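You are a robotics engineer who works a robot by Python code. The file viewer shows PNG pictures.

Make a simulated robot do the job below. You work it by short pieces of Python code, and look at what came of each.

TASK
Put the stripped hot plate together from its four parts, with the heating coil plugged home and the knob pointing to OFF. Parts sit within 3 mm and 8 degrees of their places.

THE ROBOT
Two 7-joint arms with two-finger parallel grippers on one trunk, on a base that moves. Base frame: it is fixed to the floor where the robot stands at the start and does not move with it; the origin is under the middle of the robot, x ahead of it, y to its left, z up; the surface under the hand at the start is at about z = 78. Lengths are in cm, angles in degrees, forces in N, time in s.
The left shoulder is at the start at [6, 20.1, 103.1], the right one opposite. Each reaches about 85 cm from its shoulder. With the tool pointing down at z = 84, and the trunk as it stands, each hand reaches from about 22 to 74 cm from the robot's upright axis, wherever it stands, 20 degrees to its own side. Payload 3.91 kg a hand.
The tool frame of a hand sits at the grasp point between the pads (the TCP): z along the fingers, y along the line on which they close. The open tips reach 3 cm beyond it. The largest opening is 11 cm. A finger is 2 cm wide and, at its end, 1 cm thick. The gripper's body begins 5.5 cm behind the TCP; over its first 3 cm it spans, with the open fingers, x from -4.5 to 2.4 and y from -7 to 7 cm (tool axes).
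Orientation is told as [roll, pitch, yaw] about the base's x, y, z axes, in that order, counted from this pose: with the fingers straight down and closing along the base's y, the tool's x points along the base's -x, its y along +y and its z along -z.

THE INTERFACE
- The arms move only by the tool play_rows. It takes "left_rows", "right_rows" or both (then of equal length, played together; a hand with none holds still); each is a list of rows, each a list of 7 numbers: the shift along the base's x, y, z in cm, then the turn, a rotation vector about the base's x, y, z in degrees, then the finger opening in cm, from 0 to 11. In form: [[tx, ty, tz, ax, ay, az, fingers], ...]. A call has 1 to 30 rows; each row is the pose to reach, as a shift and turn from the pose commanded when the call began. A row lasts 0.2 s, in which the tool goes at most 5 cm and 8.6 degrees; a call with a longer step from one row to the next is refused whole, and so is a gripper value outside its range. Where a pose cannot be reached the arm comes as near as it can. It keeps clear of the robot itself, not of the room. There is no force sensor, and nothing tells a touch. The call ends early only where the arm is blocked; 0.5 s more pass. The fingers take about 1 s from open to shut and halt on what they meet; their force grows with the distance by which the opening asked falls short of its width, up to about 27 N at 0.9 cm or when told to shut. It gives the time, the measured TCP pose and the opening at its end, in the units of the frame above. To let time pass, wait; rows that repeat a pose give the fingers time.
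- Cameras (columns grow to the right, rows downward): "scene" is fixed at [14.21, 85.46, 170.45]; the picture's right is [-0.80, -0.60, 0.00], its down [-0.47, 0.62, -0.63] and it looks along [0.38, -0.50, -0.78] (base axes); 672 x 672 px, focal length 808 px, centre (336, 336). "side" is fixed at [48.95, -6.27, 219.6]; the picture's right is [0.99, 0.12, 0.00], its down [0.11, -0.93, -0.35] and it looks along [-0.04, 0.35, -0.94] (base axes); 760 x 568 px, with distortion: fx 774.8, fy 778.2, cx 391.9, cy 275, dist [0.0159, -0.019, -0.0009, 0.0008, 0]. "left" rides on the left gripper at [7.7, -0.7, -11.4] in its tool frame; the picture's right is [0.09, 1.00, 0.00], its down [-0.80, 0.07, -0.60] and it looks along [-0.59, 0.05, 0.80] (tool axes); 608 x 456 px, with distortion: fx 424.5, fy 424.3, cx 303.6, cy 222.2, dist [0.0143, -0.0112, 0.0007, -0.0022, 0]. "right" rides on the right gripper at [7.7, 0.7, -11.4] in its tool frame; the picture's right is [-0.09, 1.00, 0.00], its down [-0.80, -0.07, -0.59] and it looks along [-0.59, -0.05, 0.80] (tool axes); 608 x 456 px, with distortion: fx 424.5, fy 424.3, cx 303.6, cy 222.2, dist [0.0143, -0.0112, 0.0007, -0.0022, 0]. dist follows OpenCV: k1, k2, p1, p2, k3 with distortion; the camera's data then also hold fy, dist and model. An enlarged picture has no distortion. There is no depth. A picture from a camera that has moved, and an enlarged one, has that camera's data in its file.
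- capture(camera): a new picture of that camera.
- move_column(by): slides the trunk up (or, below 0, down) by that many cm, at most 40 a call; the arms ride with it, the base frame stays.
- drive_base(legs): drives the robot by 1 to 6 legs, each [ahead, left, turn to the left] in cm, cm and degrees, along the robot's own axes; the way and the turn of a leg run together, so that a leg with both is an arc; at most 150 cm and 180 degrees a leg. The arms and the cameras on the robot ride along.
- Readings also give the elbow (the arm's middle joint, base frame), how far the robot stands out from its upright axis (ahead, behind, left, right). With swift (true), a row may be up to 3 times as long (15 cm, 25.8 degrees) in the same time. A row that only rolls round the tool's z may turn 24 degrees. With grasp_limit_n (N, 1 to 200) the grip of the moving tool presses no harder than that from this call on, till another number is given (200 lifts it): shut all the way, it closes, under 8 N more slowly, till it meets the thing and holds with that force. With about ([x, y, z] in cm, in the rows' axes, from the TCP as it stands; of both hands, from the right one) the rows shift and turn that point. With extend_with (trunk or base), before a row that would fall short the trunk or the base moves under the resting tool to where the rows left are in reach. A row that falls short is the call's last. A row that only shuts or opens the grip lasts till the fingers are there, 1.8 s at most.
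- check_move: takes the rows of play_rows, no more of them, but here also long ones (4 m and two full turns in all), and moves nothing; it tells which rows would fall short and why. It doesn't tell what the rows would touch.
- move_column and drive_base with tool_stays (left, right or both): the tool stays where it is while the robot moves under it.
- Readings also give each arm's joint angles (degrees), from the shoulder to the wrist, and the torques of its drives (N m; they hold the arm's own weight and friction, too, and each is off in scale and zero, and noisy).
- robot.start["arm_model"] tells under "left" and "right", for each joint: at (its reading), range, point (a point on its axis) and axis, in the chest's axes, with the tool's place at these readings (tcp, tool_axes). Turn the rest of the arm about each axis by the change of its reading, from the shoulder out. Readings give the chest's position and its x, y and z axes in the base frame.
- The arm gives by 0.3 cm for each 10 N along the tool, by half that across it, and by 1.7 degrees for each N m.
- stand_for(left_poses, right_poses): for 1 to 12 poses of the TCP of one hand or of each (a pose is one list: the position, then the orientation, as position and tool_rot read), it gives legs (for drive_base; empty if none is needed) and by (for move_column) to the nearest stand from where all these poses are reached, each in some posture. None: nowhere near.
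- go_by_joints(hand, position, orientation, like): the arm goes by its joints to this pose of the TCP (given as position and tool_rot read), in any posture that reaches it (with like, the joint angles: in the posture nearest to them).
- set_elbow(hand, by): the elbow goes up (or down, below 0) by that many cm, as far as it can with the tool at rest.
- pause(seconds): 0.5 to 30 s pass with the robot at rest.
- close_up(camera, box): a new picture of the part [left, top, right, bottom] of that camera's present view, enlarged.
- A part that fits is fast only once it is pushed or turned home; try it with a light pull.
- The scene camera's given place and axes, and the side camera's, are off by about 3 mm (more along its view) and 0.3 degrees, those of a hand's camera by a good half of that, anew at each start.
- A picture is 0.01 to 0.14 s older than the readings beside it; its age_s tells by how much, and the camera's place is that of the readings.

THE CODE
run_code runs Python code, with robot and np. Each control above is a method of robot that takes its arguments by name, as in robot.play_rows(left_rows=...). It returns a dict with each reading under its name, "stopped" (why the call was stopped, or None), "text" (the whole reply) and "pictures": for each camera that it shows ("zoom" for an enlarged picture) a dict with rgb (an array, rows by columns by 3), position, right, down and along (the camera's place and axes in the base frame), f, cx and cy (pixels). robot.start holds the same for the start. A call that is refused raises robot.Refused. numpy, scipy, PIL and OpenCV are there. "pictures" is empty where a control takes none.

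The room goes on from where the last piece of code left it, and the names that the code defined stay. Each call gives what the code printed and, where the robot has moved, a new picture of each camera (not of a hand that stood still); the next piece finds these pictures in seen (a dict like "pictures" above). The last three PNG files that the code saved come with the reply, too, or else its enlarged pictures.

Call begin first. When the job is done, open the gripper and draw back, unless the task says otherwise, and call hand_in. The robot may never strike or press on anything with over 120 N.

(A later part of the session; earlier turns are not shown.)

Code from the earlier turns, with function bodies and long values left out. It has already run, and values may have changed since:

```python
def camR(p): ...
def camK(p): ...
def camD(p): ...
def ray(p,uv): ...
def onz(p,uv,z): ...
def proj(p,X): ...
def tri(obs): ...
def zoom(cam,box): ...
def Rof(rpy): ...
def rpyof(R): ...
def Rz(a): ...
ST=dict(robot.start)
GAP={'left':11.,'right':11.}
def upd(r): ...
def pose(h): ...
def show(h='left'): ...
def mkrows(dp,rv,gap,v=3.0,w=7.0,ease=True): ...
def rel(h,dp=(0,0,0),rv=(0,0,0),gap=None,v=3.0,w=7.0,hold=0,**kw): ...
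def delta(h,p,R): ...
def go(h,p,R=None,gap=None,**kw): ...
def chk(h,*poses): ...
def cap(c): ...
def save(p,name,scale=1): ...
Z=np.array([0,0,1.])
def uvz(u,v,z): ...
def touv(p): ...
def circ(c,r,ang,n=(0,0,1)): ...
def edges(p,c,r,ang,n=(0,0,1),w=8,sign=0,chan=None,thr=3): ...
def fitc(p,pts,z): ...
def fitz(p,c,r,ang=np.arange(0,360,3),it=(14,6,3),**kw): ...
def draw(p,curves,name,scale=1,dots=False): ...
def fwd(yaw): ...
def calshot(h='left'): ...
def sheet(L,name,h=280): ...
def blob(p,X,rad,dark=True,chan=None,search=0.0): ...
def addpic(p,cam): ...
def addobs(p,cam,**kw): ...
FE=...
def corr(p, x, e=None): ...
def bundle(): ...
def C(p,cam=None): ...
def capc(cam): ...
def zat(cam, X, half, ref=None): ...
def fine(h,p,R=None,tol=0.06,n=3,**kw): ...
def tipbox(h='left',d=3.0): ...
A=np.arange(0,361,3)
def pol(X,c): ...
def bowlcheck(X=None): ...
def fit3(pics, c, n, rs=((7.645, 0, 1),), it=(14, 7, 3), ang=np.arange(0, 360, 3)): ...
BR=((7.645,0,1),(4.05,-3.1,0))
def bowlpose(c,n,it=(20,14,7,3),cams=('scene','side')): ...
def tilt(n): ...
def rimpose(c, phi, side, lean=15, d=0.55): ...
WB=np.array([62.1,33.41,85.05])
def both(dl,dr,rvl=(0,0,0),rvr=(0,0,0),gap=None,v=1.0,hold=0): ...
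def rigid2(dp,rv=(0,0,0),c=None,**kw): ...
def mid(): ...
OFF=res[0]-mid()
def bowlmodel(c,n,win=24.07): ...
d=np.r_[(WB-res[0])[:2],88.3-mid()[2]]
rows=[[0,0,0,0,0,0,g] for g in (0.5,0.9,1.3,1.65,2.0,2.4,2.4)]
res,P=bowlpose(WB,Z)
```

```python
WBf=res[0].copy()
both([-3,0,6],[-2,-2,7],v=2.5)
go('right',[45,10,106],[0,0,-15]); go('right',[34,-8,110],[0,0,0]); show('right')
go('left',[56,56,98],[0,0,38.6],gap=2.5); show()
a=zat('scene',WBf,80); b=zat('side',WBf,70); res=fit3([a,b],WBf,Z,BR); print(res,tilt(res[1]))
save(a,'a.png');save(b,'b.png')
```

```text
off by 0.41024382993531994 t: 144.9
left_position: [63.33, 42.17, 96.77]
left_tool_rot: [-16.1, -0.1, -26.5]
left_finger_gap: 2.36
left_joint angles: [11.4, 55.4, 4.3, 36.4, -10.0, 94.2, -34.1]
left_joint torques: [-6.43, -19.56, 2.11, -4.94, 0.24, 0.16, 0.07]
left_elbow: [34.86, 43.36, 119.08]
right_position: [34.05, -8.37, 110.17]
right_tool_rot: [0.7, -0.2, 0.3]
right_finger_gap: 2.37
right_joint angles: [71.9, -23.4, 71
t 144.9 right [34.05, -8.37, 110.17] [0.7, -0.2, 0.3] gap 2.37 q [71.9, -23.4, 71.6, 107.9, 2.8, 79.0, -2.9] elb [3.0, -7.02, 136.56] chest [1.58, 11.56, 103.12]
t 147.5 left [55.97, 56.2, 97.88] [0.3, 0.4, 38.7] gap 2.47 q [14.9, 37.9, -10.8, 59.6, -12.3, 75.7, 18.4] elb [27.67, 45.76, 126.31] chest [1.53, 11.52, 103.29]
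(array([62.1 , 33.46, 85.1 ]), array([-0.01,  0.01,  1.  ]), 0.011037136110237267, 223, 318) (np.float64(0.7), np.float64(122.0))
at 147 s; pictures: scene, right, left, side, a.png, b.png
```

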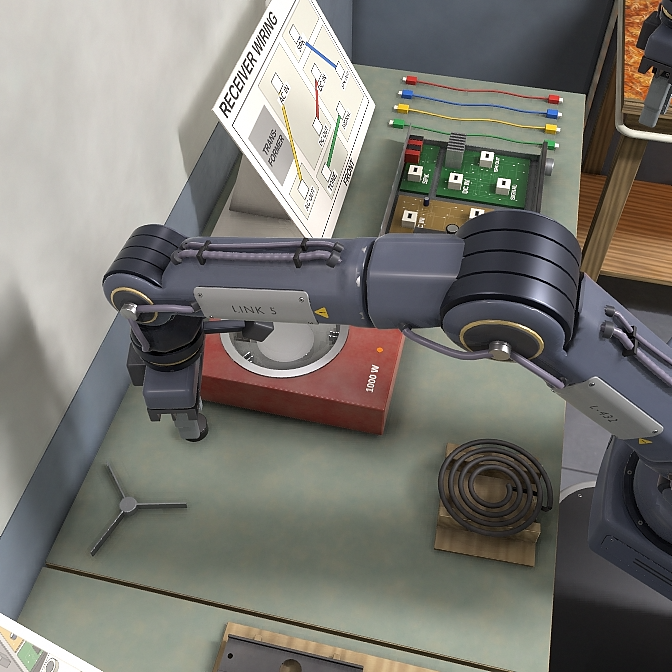

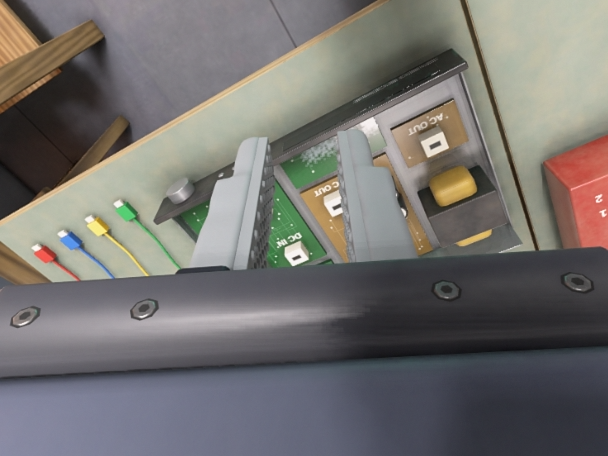

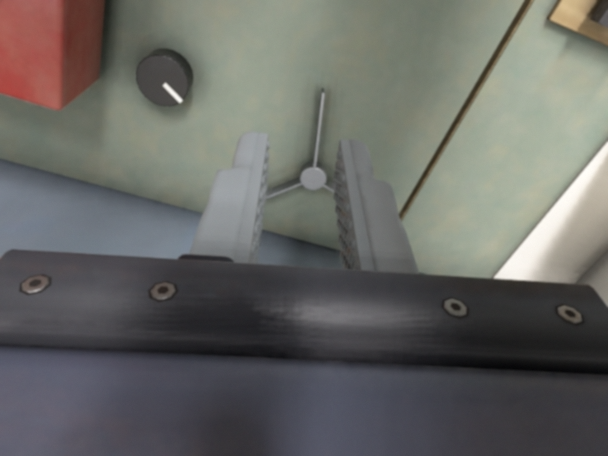

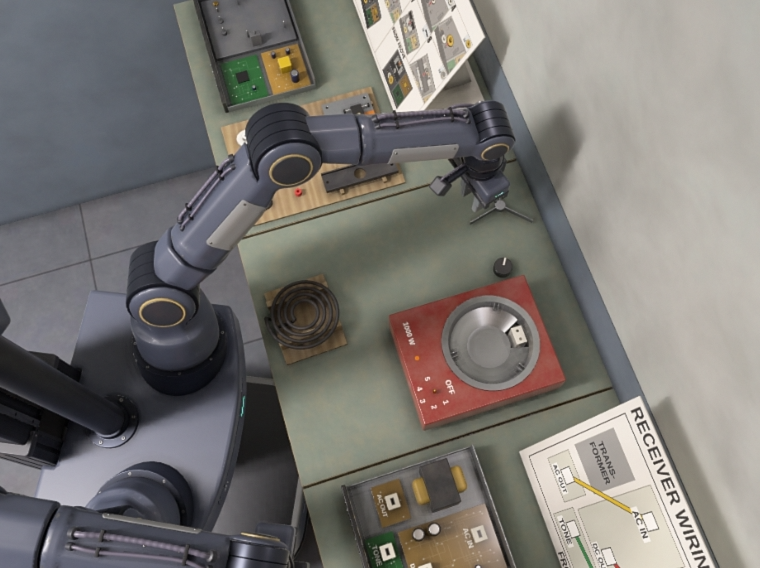

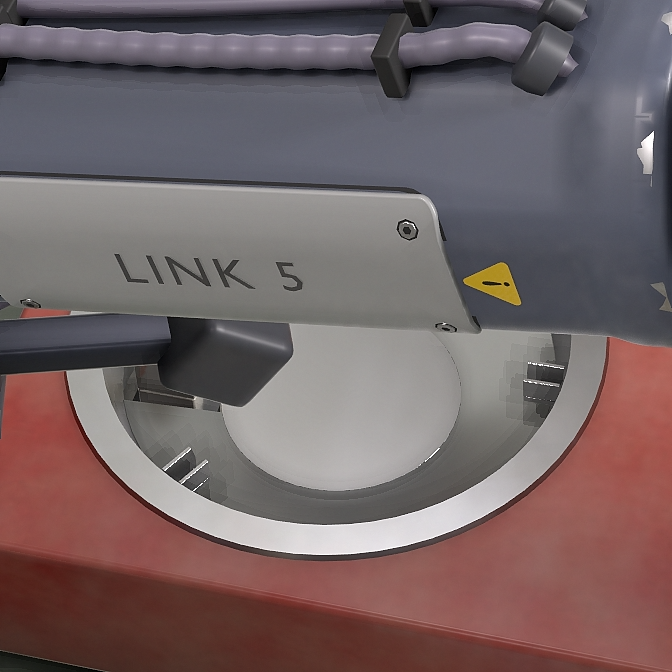

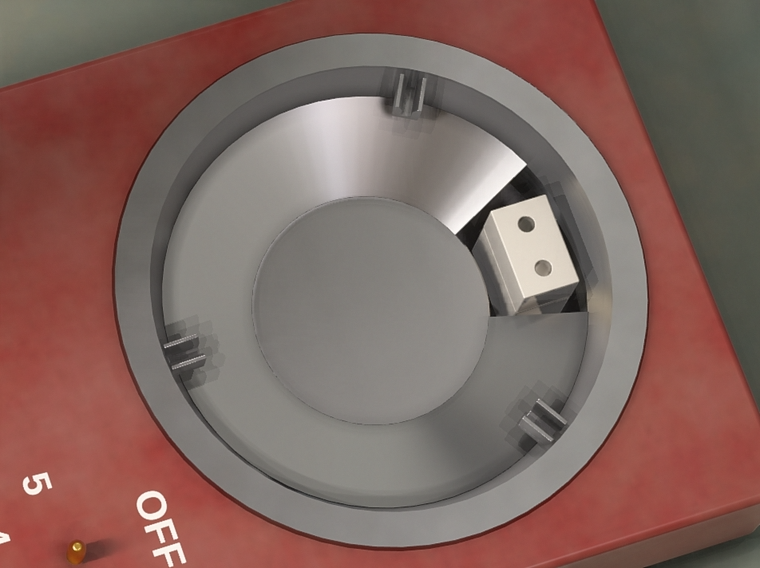

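```python
b_seat=b
WBf=np.array([62.1,33.46,85.03])
print(pol(onz(b,[(397.5,74),(394,104),(425,76),(421.5,106),(164,347),(196,335),(173,368),(205,357),(541,400),(565,419),(524,418),(549,438)],84.83),WBf))
print(pol(onz(b,[(527,165),(588,313)],83.27),WBf))
go('left',[52,54,84],[0,0,38.6],gap=1.0); fine('left',[52,54,81.8],[0,0,38.6],v=1); show()
z0=pose('left')[0][2]; cmd=z0
for i in range(7):
    rel('left',[0,0,-0.2],hold=1); cmd-=0.2
    print(round(cmd,2),ST['left_position'],ST['left_joint torques'])
    if pose('left')[0][2]-cmd>0.35: break
a=zat('scene',[52,54,78],56); draw(a,tipbox(),'a.png')
rel('left',[0,0,4]); show()
```

```text
[[  7.48  89.26  84.83]
 [  6.4   89.54  84.83]
 [  7.58  82.23  84.83]
 [  6.51  81.36  84.83]
 [  7.49 202.63  84.83]
 [  6.36 201.77  84.83]
 [  7.46 208.49  84.83]
 [  6.34 208.97  84.83]
 [  6.43 329.46  84.83]
 [  7.42 329.01  84.83]
 [  6.38 321.89  84.83]
 [  7.41 322.44  84.83]]
[[ 7.15 47.49 83.27]
 [ 7.16  2.55 83.27]]
t 152.9 left [51.83, 54.08, 81.95] [-0.3, -0.2, 38.8] gap 0.98 q [18.6, 43.8, -12.0, 80.9, -12.8, 47.1, 20.4] elb [29.73, 46.9, 123.53] chest [1.51, 11.52, 103.29]
81.75 [51.88, 54.11, 81.83] [-4.7, -16.31, 1.71, -4.27, 0.07, 0.11, 0.0]
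81.55 [51.92, 53.99, 81.62] [-4.7, -16.47, 1.45, -4.26, 0.06, -0.02, 0.0]
81.35 [51.93, 54.12, 81.34] [-4.6, -16.79, 1.34, -4.25, 0.1, -0.04, 0.05]
81.15 [51.83, 54.08, 80.97] [-4.66, -16.41, 1.25, -3.99, 0.04, -0.05, 0.04]
80.95 [51.86, 54.04, 80.99] [-4.44, -15.2, 1.25, -4.02, 0.02, 0.02, 0.02]
80.75 [51.85, 54.04, 80.98] [-3.07, -13.38, 1.11, -3.1, -0.08, -0.28, -0.04]
80.55 [51.85, 54.04, 80.98] [-3.01, -12.34, 0.58, -2.85, -0.11, -0.09, 0.02]
t 157.9 left [51.87, 53.98, 84.57] [-0.3, -0.3, 38.8] gap 1.0 q [17.3, 40.8, -12.3, 81.1, -12.8, 50.2, 20.5] elb [28.65, 46.37, 124.88] chest [1.62, 11.56, 103.27]
at 158 s; pictures: scene, left, side, a.png
```

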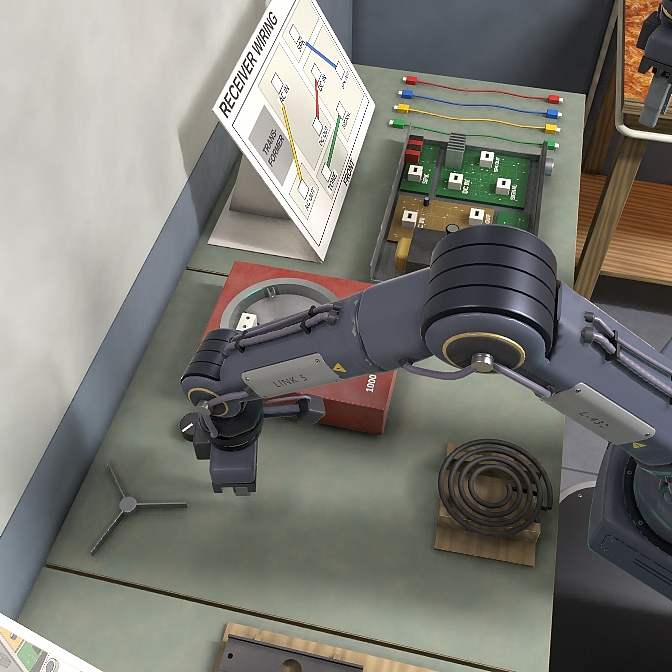

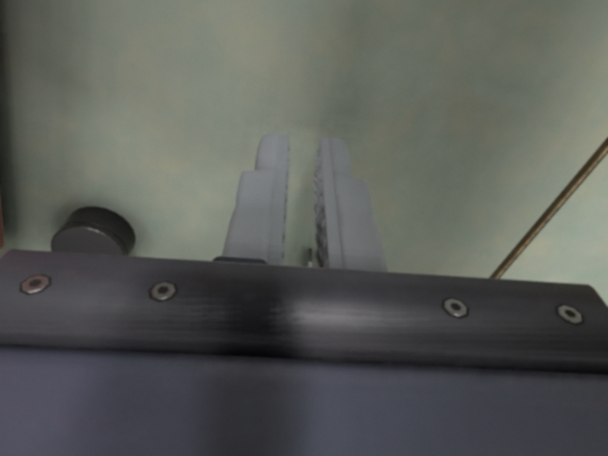

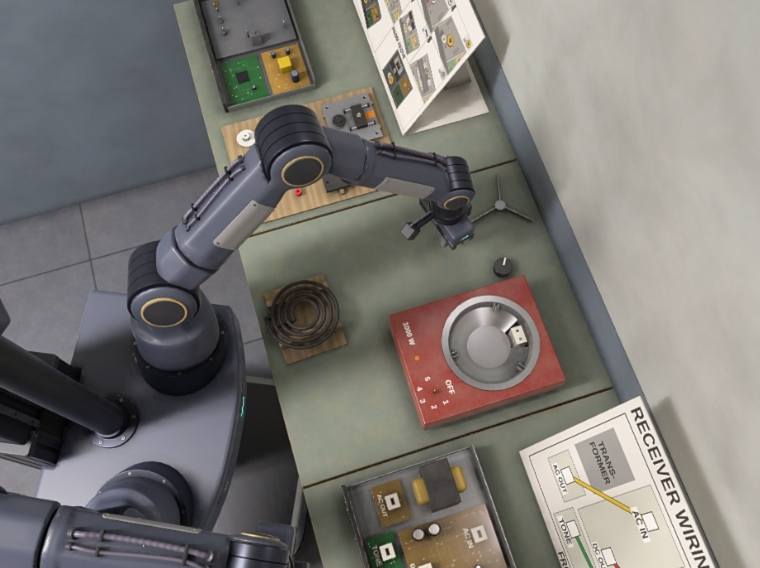

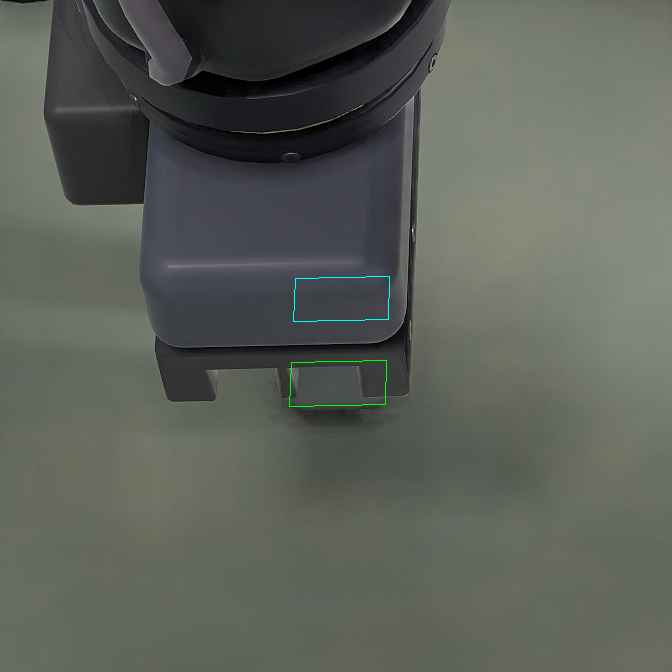

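```python
TIP=3.17
HUB=np.array(FE['hub']); ang=[np.degrees(np.arctan2(*(np.array(FE[k])-HUB)[1::-1]))%120 for k in('a1','a2','a3')]; print(ang,[np.linalg.norm(np.array(FE[k])-HUB) for k in('a1','a2','a3')])
SY=np.mean(ang)+120-180
def spider(c,yaw,n=Z):
    out=[circ(c,1.05,A[::3],n)]
    for k in (180,60,-60): out.append(np.linspace(circ(c,1.05,[yaw+k],n)[0],circ(c,7.17,[yaw+k],n)[0],14))
    return out
Ps=HUB-2.35*fwd(SY); Ps[2]=81.22
print(chk('left',(Ps+[0,0,4],[0,0,SY]),(Ps,[0,0,SY])))
go('left',Ps+[0,0,5],[0,0,SY],gap=1.6); fine('left',Ps+[0,0,2.0],[0,0,SY],v=1); show()
c=capc('left'); draw(c,spider(HUB,SY),'c.png',scale=2,dots=True)
a=zat('scene',HUB,70); b=zat('side',HUB,64); draw(a,spider(HUB,SY),'a.png',dots=True); draw(b,spider(HUB,SY),'b.png',dots=True)
```

```text
[np.float64(98.5014957492348), np.float64(98.38410860160131), np.float64(98.66073082508083)] [np.float64(7.147495200166247), np.float64(7.1675823538063055), np.float64(7.182443806883597)]
every row is in reach
t 162.3 left [60.89, 62.51, 83.27] [-0.1, -0.1, 38.7] gap 1.59 q [25.5, 61.1, -9.8, 38.5, -9.2, 70.7, 11.7] elb [34.34, 49.03, 114.38] chest [1.63, 11.58, 103.27]
at 162 s; pictures: scene, left, side, c.png, a.png, b.png
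```

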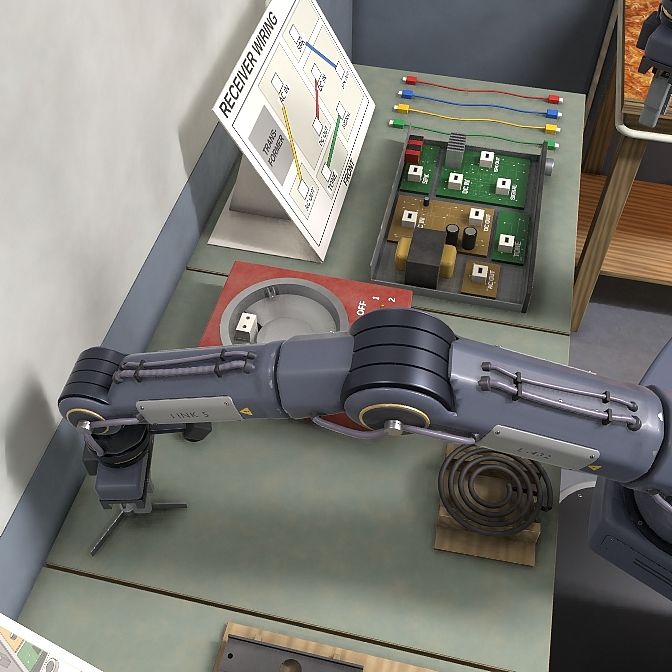

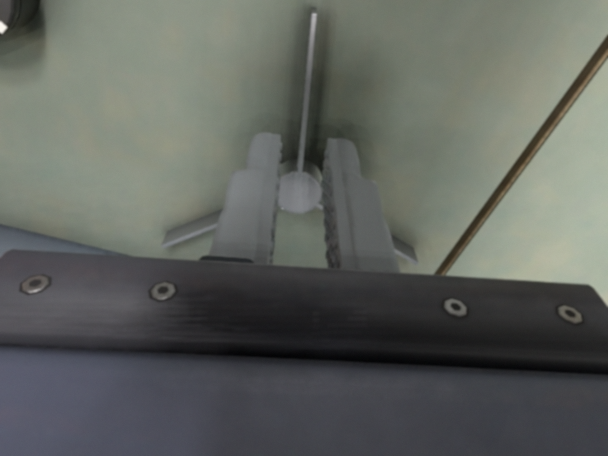

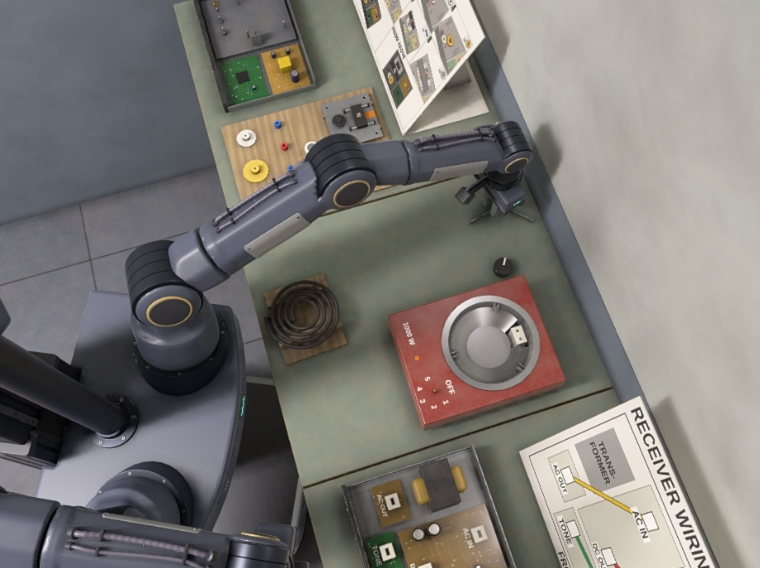

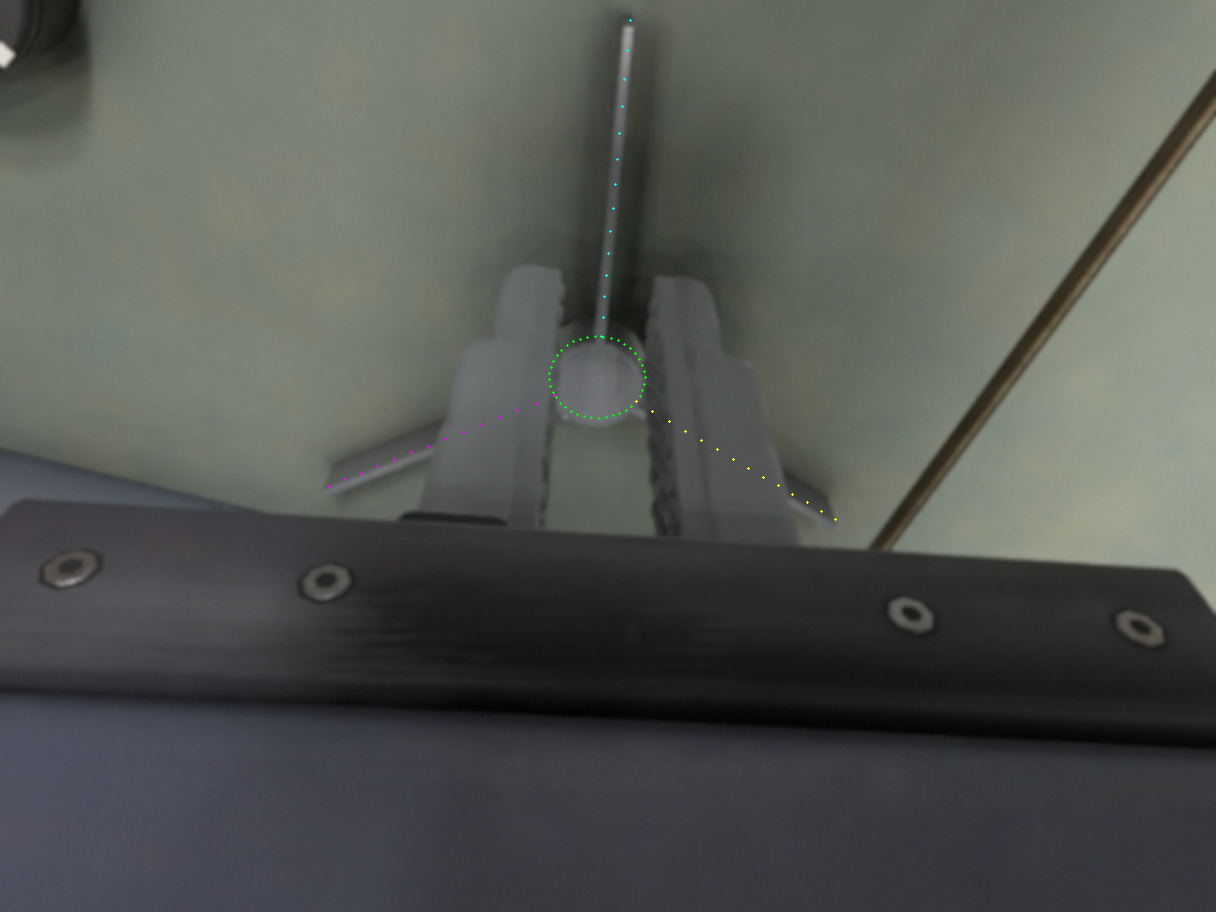

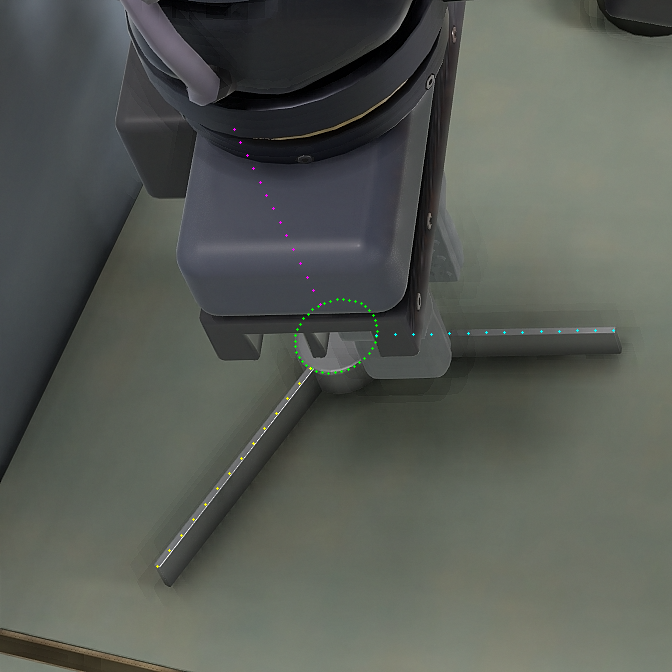

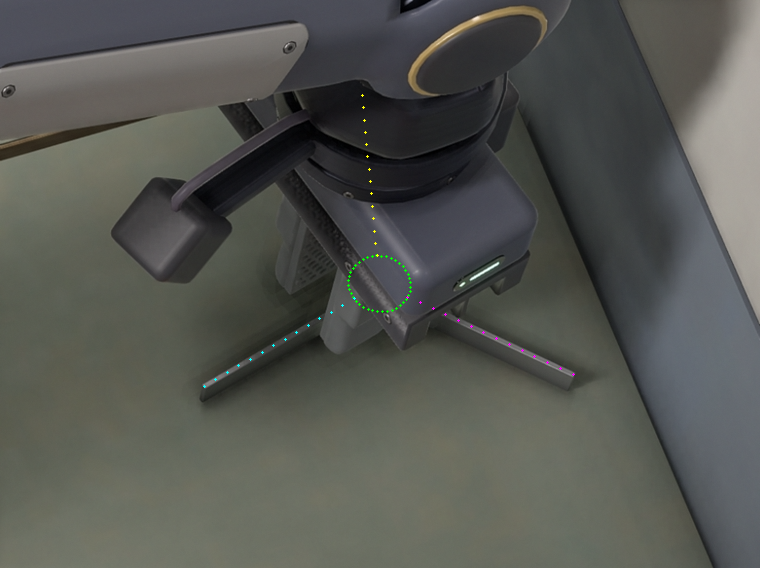

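```python
Ps=Ps-0.05*fwd(SY)
go('left',Ps+[0,0,0.6],[0,0,SY],v=0.6); go('left',Ps,[0,0,SY],v=0.4); show()
c0=capc('left')
rel('left',gap=0.6,hold=1); rel('left',gap=0,hold=2); show()
p0,Rr=pose('left'); c1=capc('left')
rel('left',[0,0,2],v=0.7); show(); upd(robot.pause(seconds=1))
H=HUB+pose('left')[0]-p0
c2=capc('left'); draw(c2,spider(H,SY),'c.png',scale=2,dots=True)
a=zat('scene',H,70); b=zat('side',H,64); draw(a,spider(H,SY),'a.png',dots=True); draw(b,spider(H,SY),'b.png',dots=True)
```

```text
t 164.3 left [60.59, 62.31, 81.25] [-0.1, -0.1, 38.7] gap 1.59 q [26.1, 62.7, -9.9, 39.1, -9.1, 68.6, 11.7] elb [34.57, 49.3, 113.37] chest [1.64, 11.58, 103.27]
t 166.5 left [60.77, 62.41, 81.13] [0.0, 0.2, 38.3] gap 0.09 q [26.2, 63.0, -9.8, 38.4, -9.1, 69.1, 11.3] elb [34.65, 48.85, 113.33] chest [1.64, 11.58, 103.27]
t 167.6 left [60.65, 62.47, 83.35] [-0.1, 0.2, 38.3] gap 0.09 q [25.6, 61.1, -9.9, 38.7, -9.1, 70.8, 11.3] elb [34.25, 48.68, 114.17] chest [1.64, 11.57, 103.27]
at 169 s; pictures: scene, left, side, c.png, a.png, b.png
```

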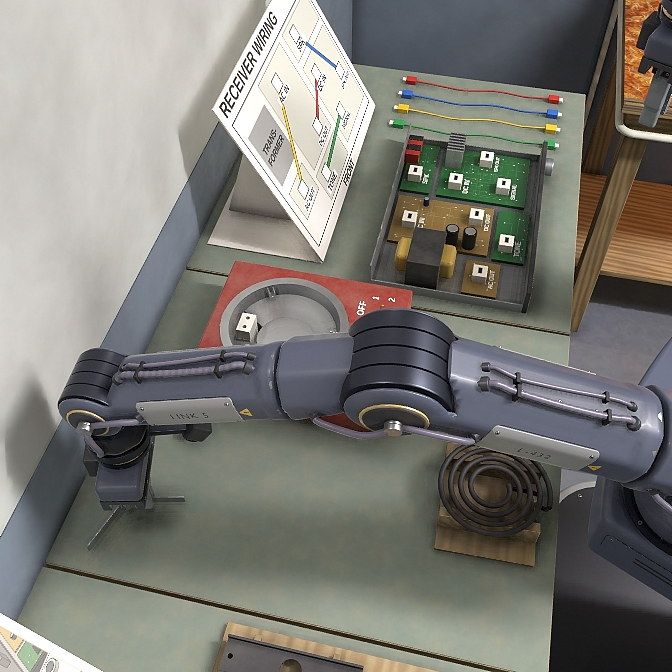

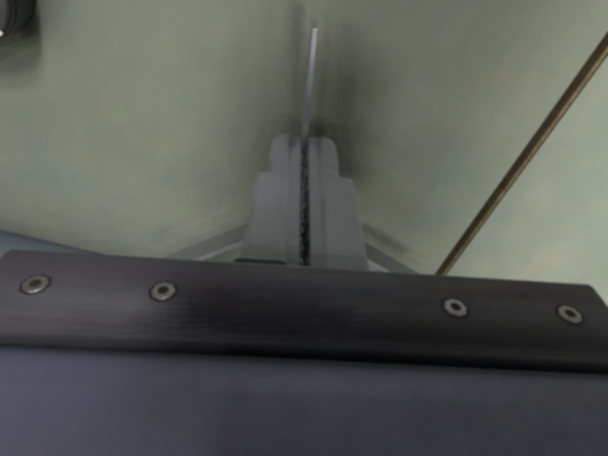

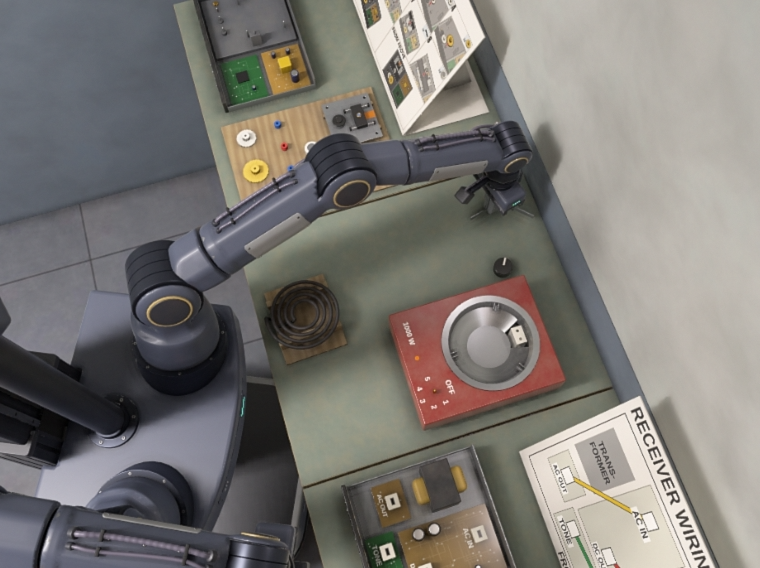

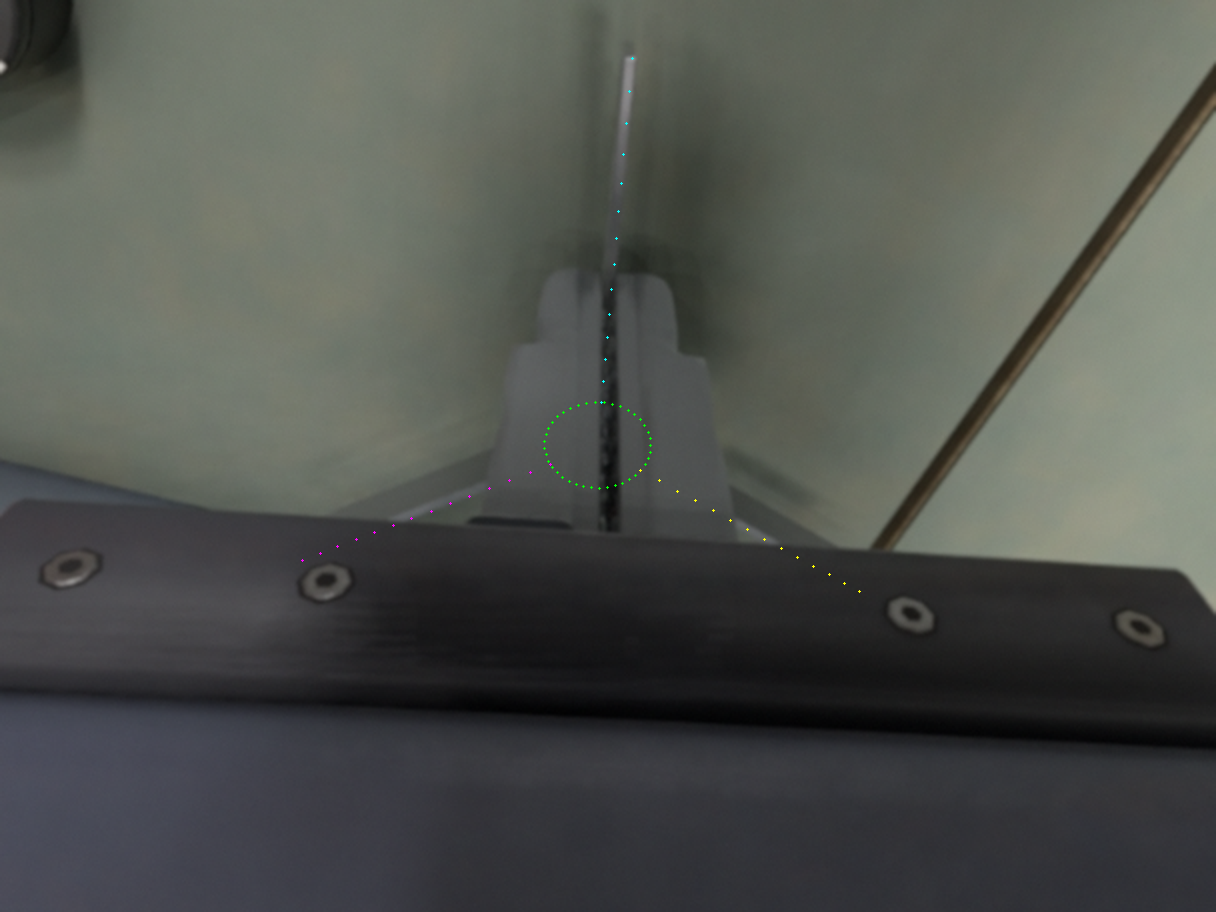

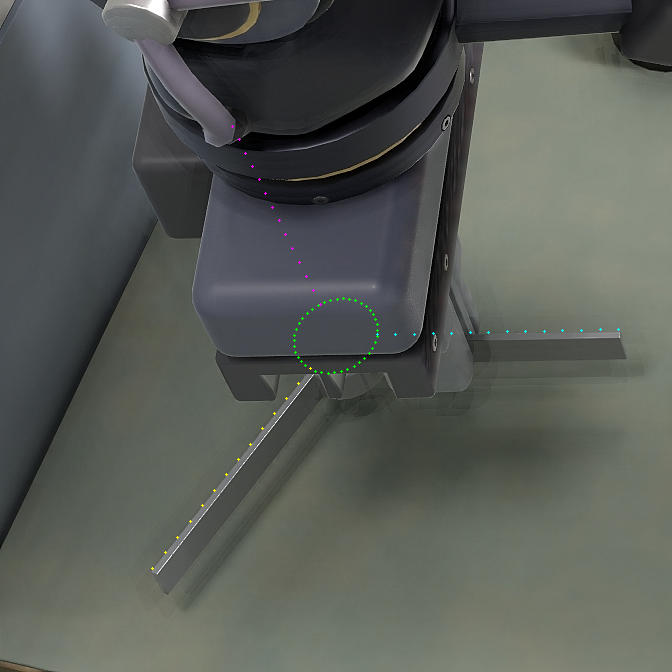

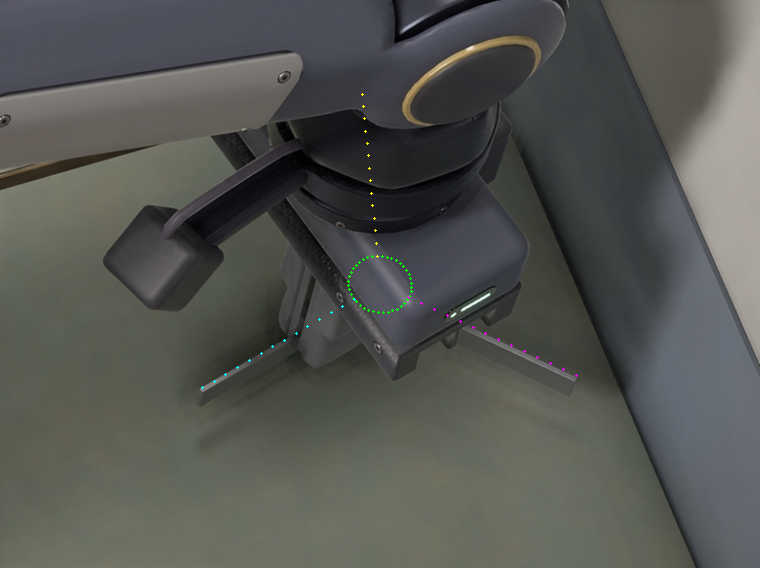

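```python
SO=np.array([2.4,0,-2.22]); TY=25.45; TH=np.array([62.1,33.48,0])
def spiderTCP(top): return TH+top*Z-Rz(TY)@SO
go('left',[60,60.5,92],[0,0,SY],v=2); go('left',spiderTCP(89.5),[0,0,TY],v=2); fine('left',spiderTCP(86.5),[0,0,TY],v=1); show()
def spidershots():
    H=pose('left')[0]+Rz(ST['left_tool_rot'][2])@SO; y=ST['left_tool_rot'][2]
    c=capc('left'); a=zat('scene',H,75); b=zat('side',H,64)
    tg=spider(TH+H[2]*Z,TY)
    draw(c,tg,'c.png',scale=2,dots=True); draw(a,tg,'a.png',dots=True); draw(b,tg,'b.png',dots=True)
    return H,a,b,c
H,a,b,c=spidershots(); print(H)
```

```text
off by 0.4193677762809783 t: 173.9
left_position: [59.9, 32.22, 92.07]
left_tool_rot: [0.3, 0.0, 25.5]
left_finger_gap: 0.09
left_joint angles: [-7.2, 46.5, -8.0, 70.7, -16.0, 64.7, 34.5]
left_joint torques: [-5.42, -16.36, 2.22, -5.19, 0.09, -0.02, 0.04]
left_elbow: [31.95, 36.64, 126.45]
right_position: [34.04, -8.3, 110.27]
right_tool_rot: [0.4, 0.0, 0.2]
right_finger_gap: 2.37
right_joint angles: [72.2, -23.5, 71.8, 10
t 177.9 left [59.97, 32.54, 88.73] [0.1, 0.4, 25.4] gap 0.09 q [-5.8, 49.3, -8.3, 71.6, -15.9, 60.9, 34.2] elb [32.92, 36.54, 124.79] chest [1.65, 11.71, 102.98]
[62.14 33.57 86.51]
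at 178 s; pictures: scene, left, side, c.png, a.png, b.png
```

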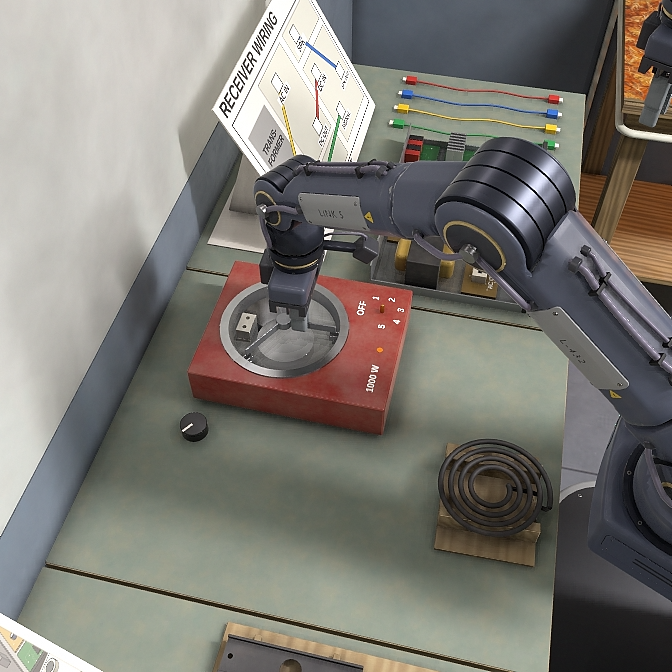

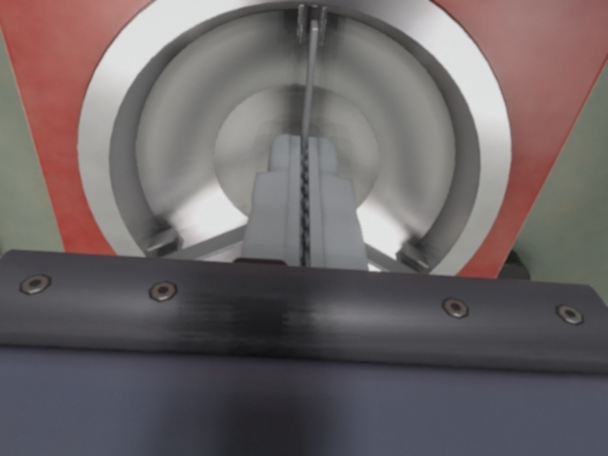

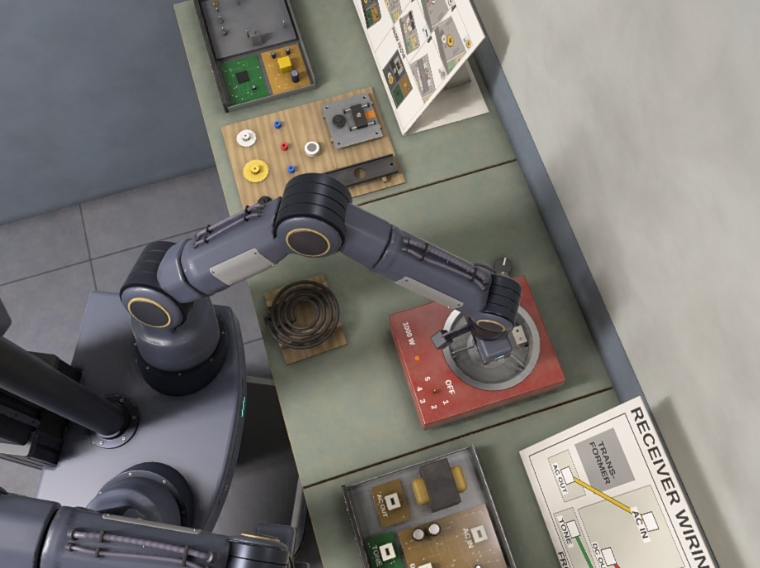

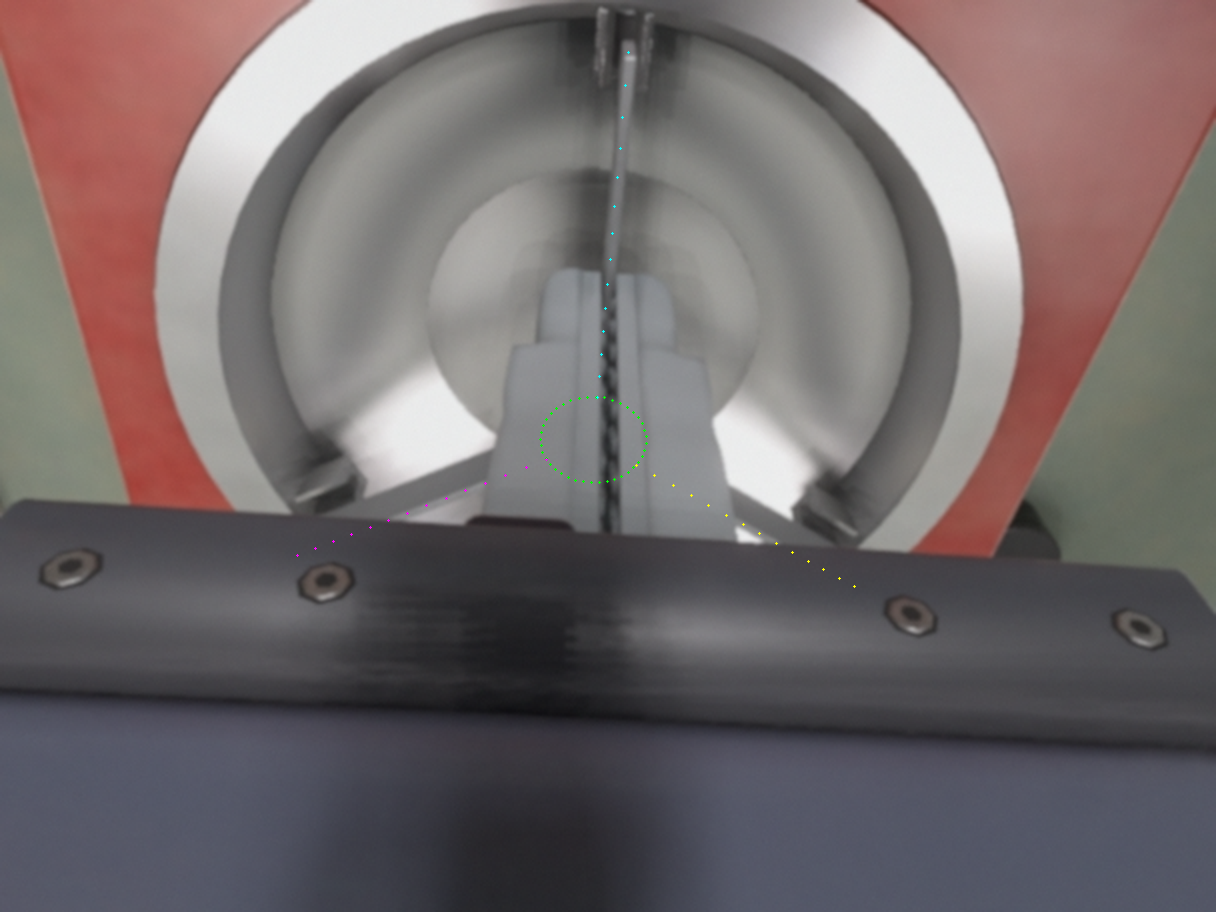

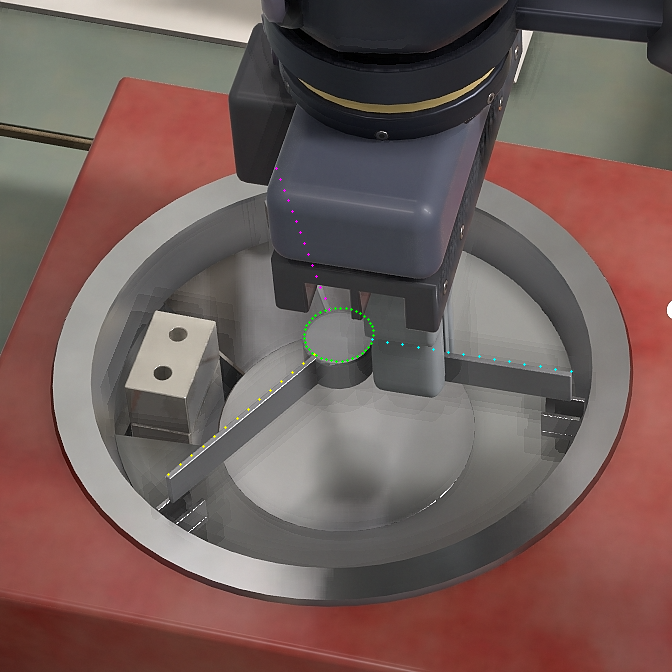

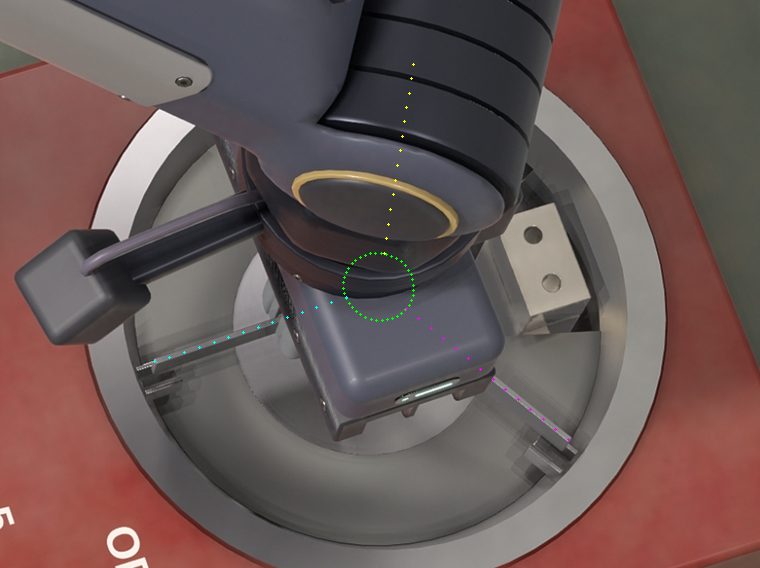

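```python
def descend(step,n,h='left',stop=0.25,dxy=(0,0)):
    cmd=pose(h)[0][2]
    for i in range(n):
        rel(h,[dxy[0]*(i==0),dxy[1]*(i==0),-step],hold=1); cmd-=step
        print(round(cmd,2),ST[h+'_position'],ST[h+'_tool_rot'],ST[h+'_finger_gap'],ST[h+'_joint torques'])
        if pose(h)[0][2]-cmd>stop: print('contact'); break
descend(0.25,6,dxy=(0,-0.05))
H,a,b,c=spidershots(); print(H)
```

```text
88.48 [59.91, 32.5, 88.67] [0.1, 0.4, 25.4] 0.09 [-6.03, -16.55, 1.97, -4.64, 0.01, -0.03, 0.08]
88.23 [60.05, 32.51, 88.33] [0.1, 0.4, 25.4] 0.09 [-5.75, -16.88, 1.88, -5.28, 0.07, -0.01, 0.0]
87.98 [60.05, 32.52, 87.93] [0.1, 0.4, 25.4] 0.09 [-6.38, -16.72, 1.99, -5.08, 0.02, -0.03, 0.07]
87.73 [59.91, 32.42, 87.79] [0.1, 0.4, 25.4] 0.09 [-5.7, -17.32, 1.63, -4.9, 0.03, 0.04, 0.04]
87.48 [60.0, 32.58, 87.52] [0.1, 0.4, 25.4] 0.09 [-5.5, -17.62, 1.75, -4.4, 0.03, 0.03, -0.01]
87.23 [59.97, 32.6, 87.5] [0.0, 0.3, 25.4] 0.09 [-4.77, -15.18, 1.51, -3.9, 0.01, 0.18, 0.02]
contact
[62.14 33.63 85.28]
at 181 s; pictures: scene, left, side, c.png, a.png, b.png
```

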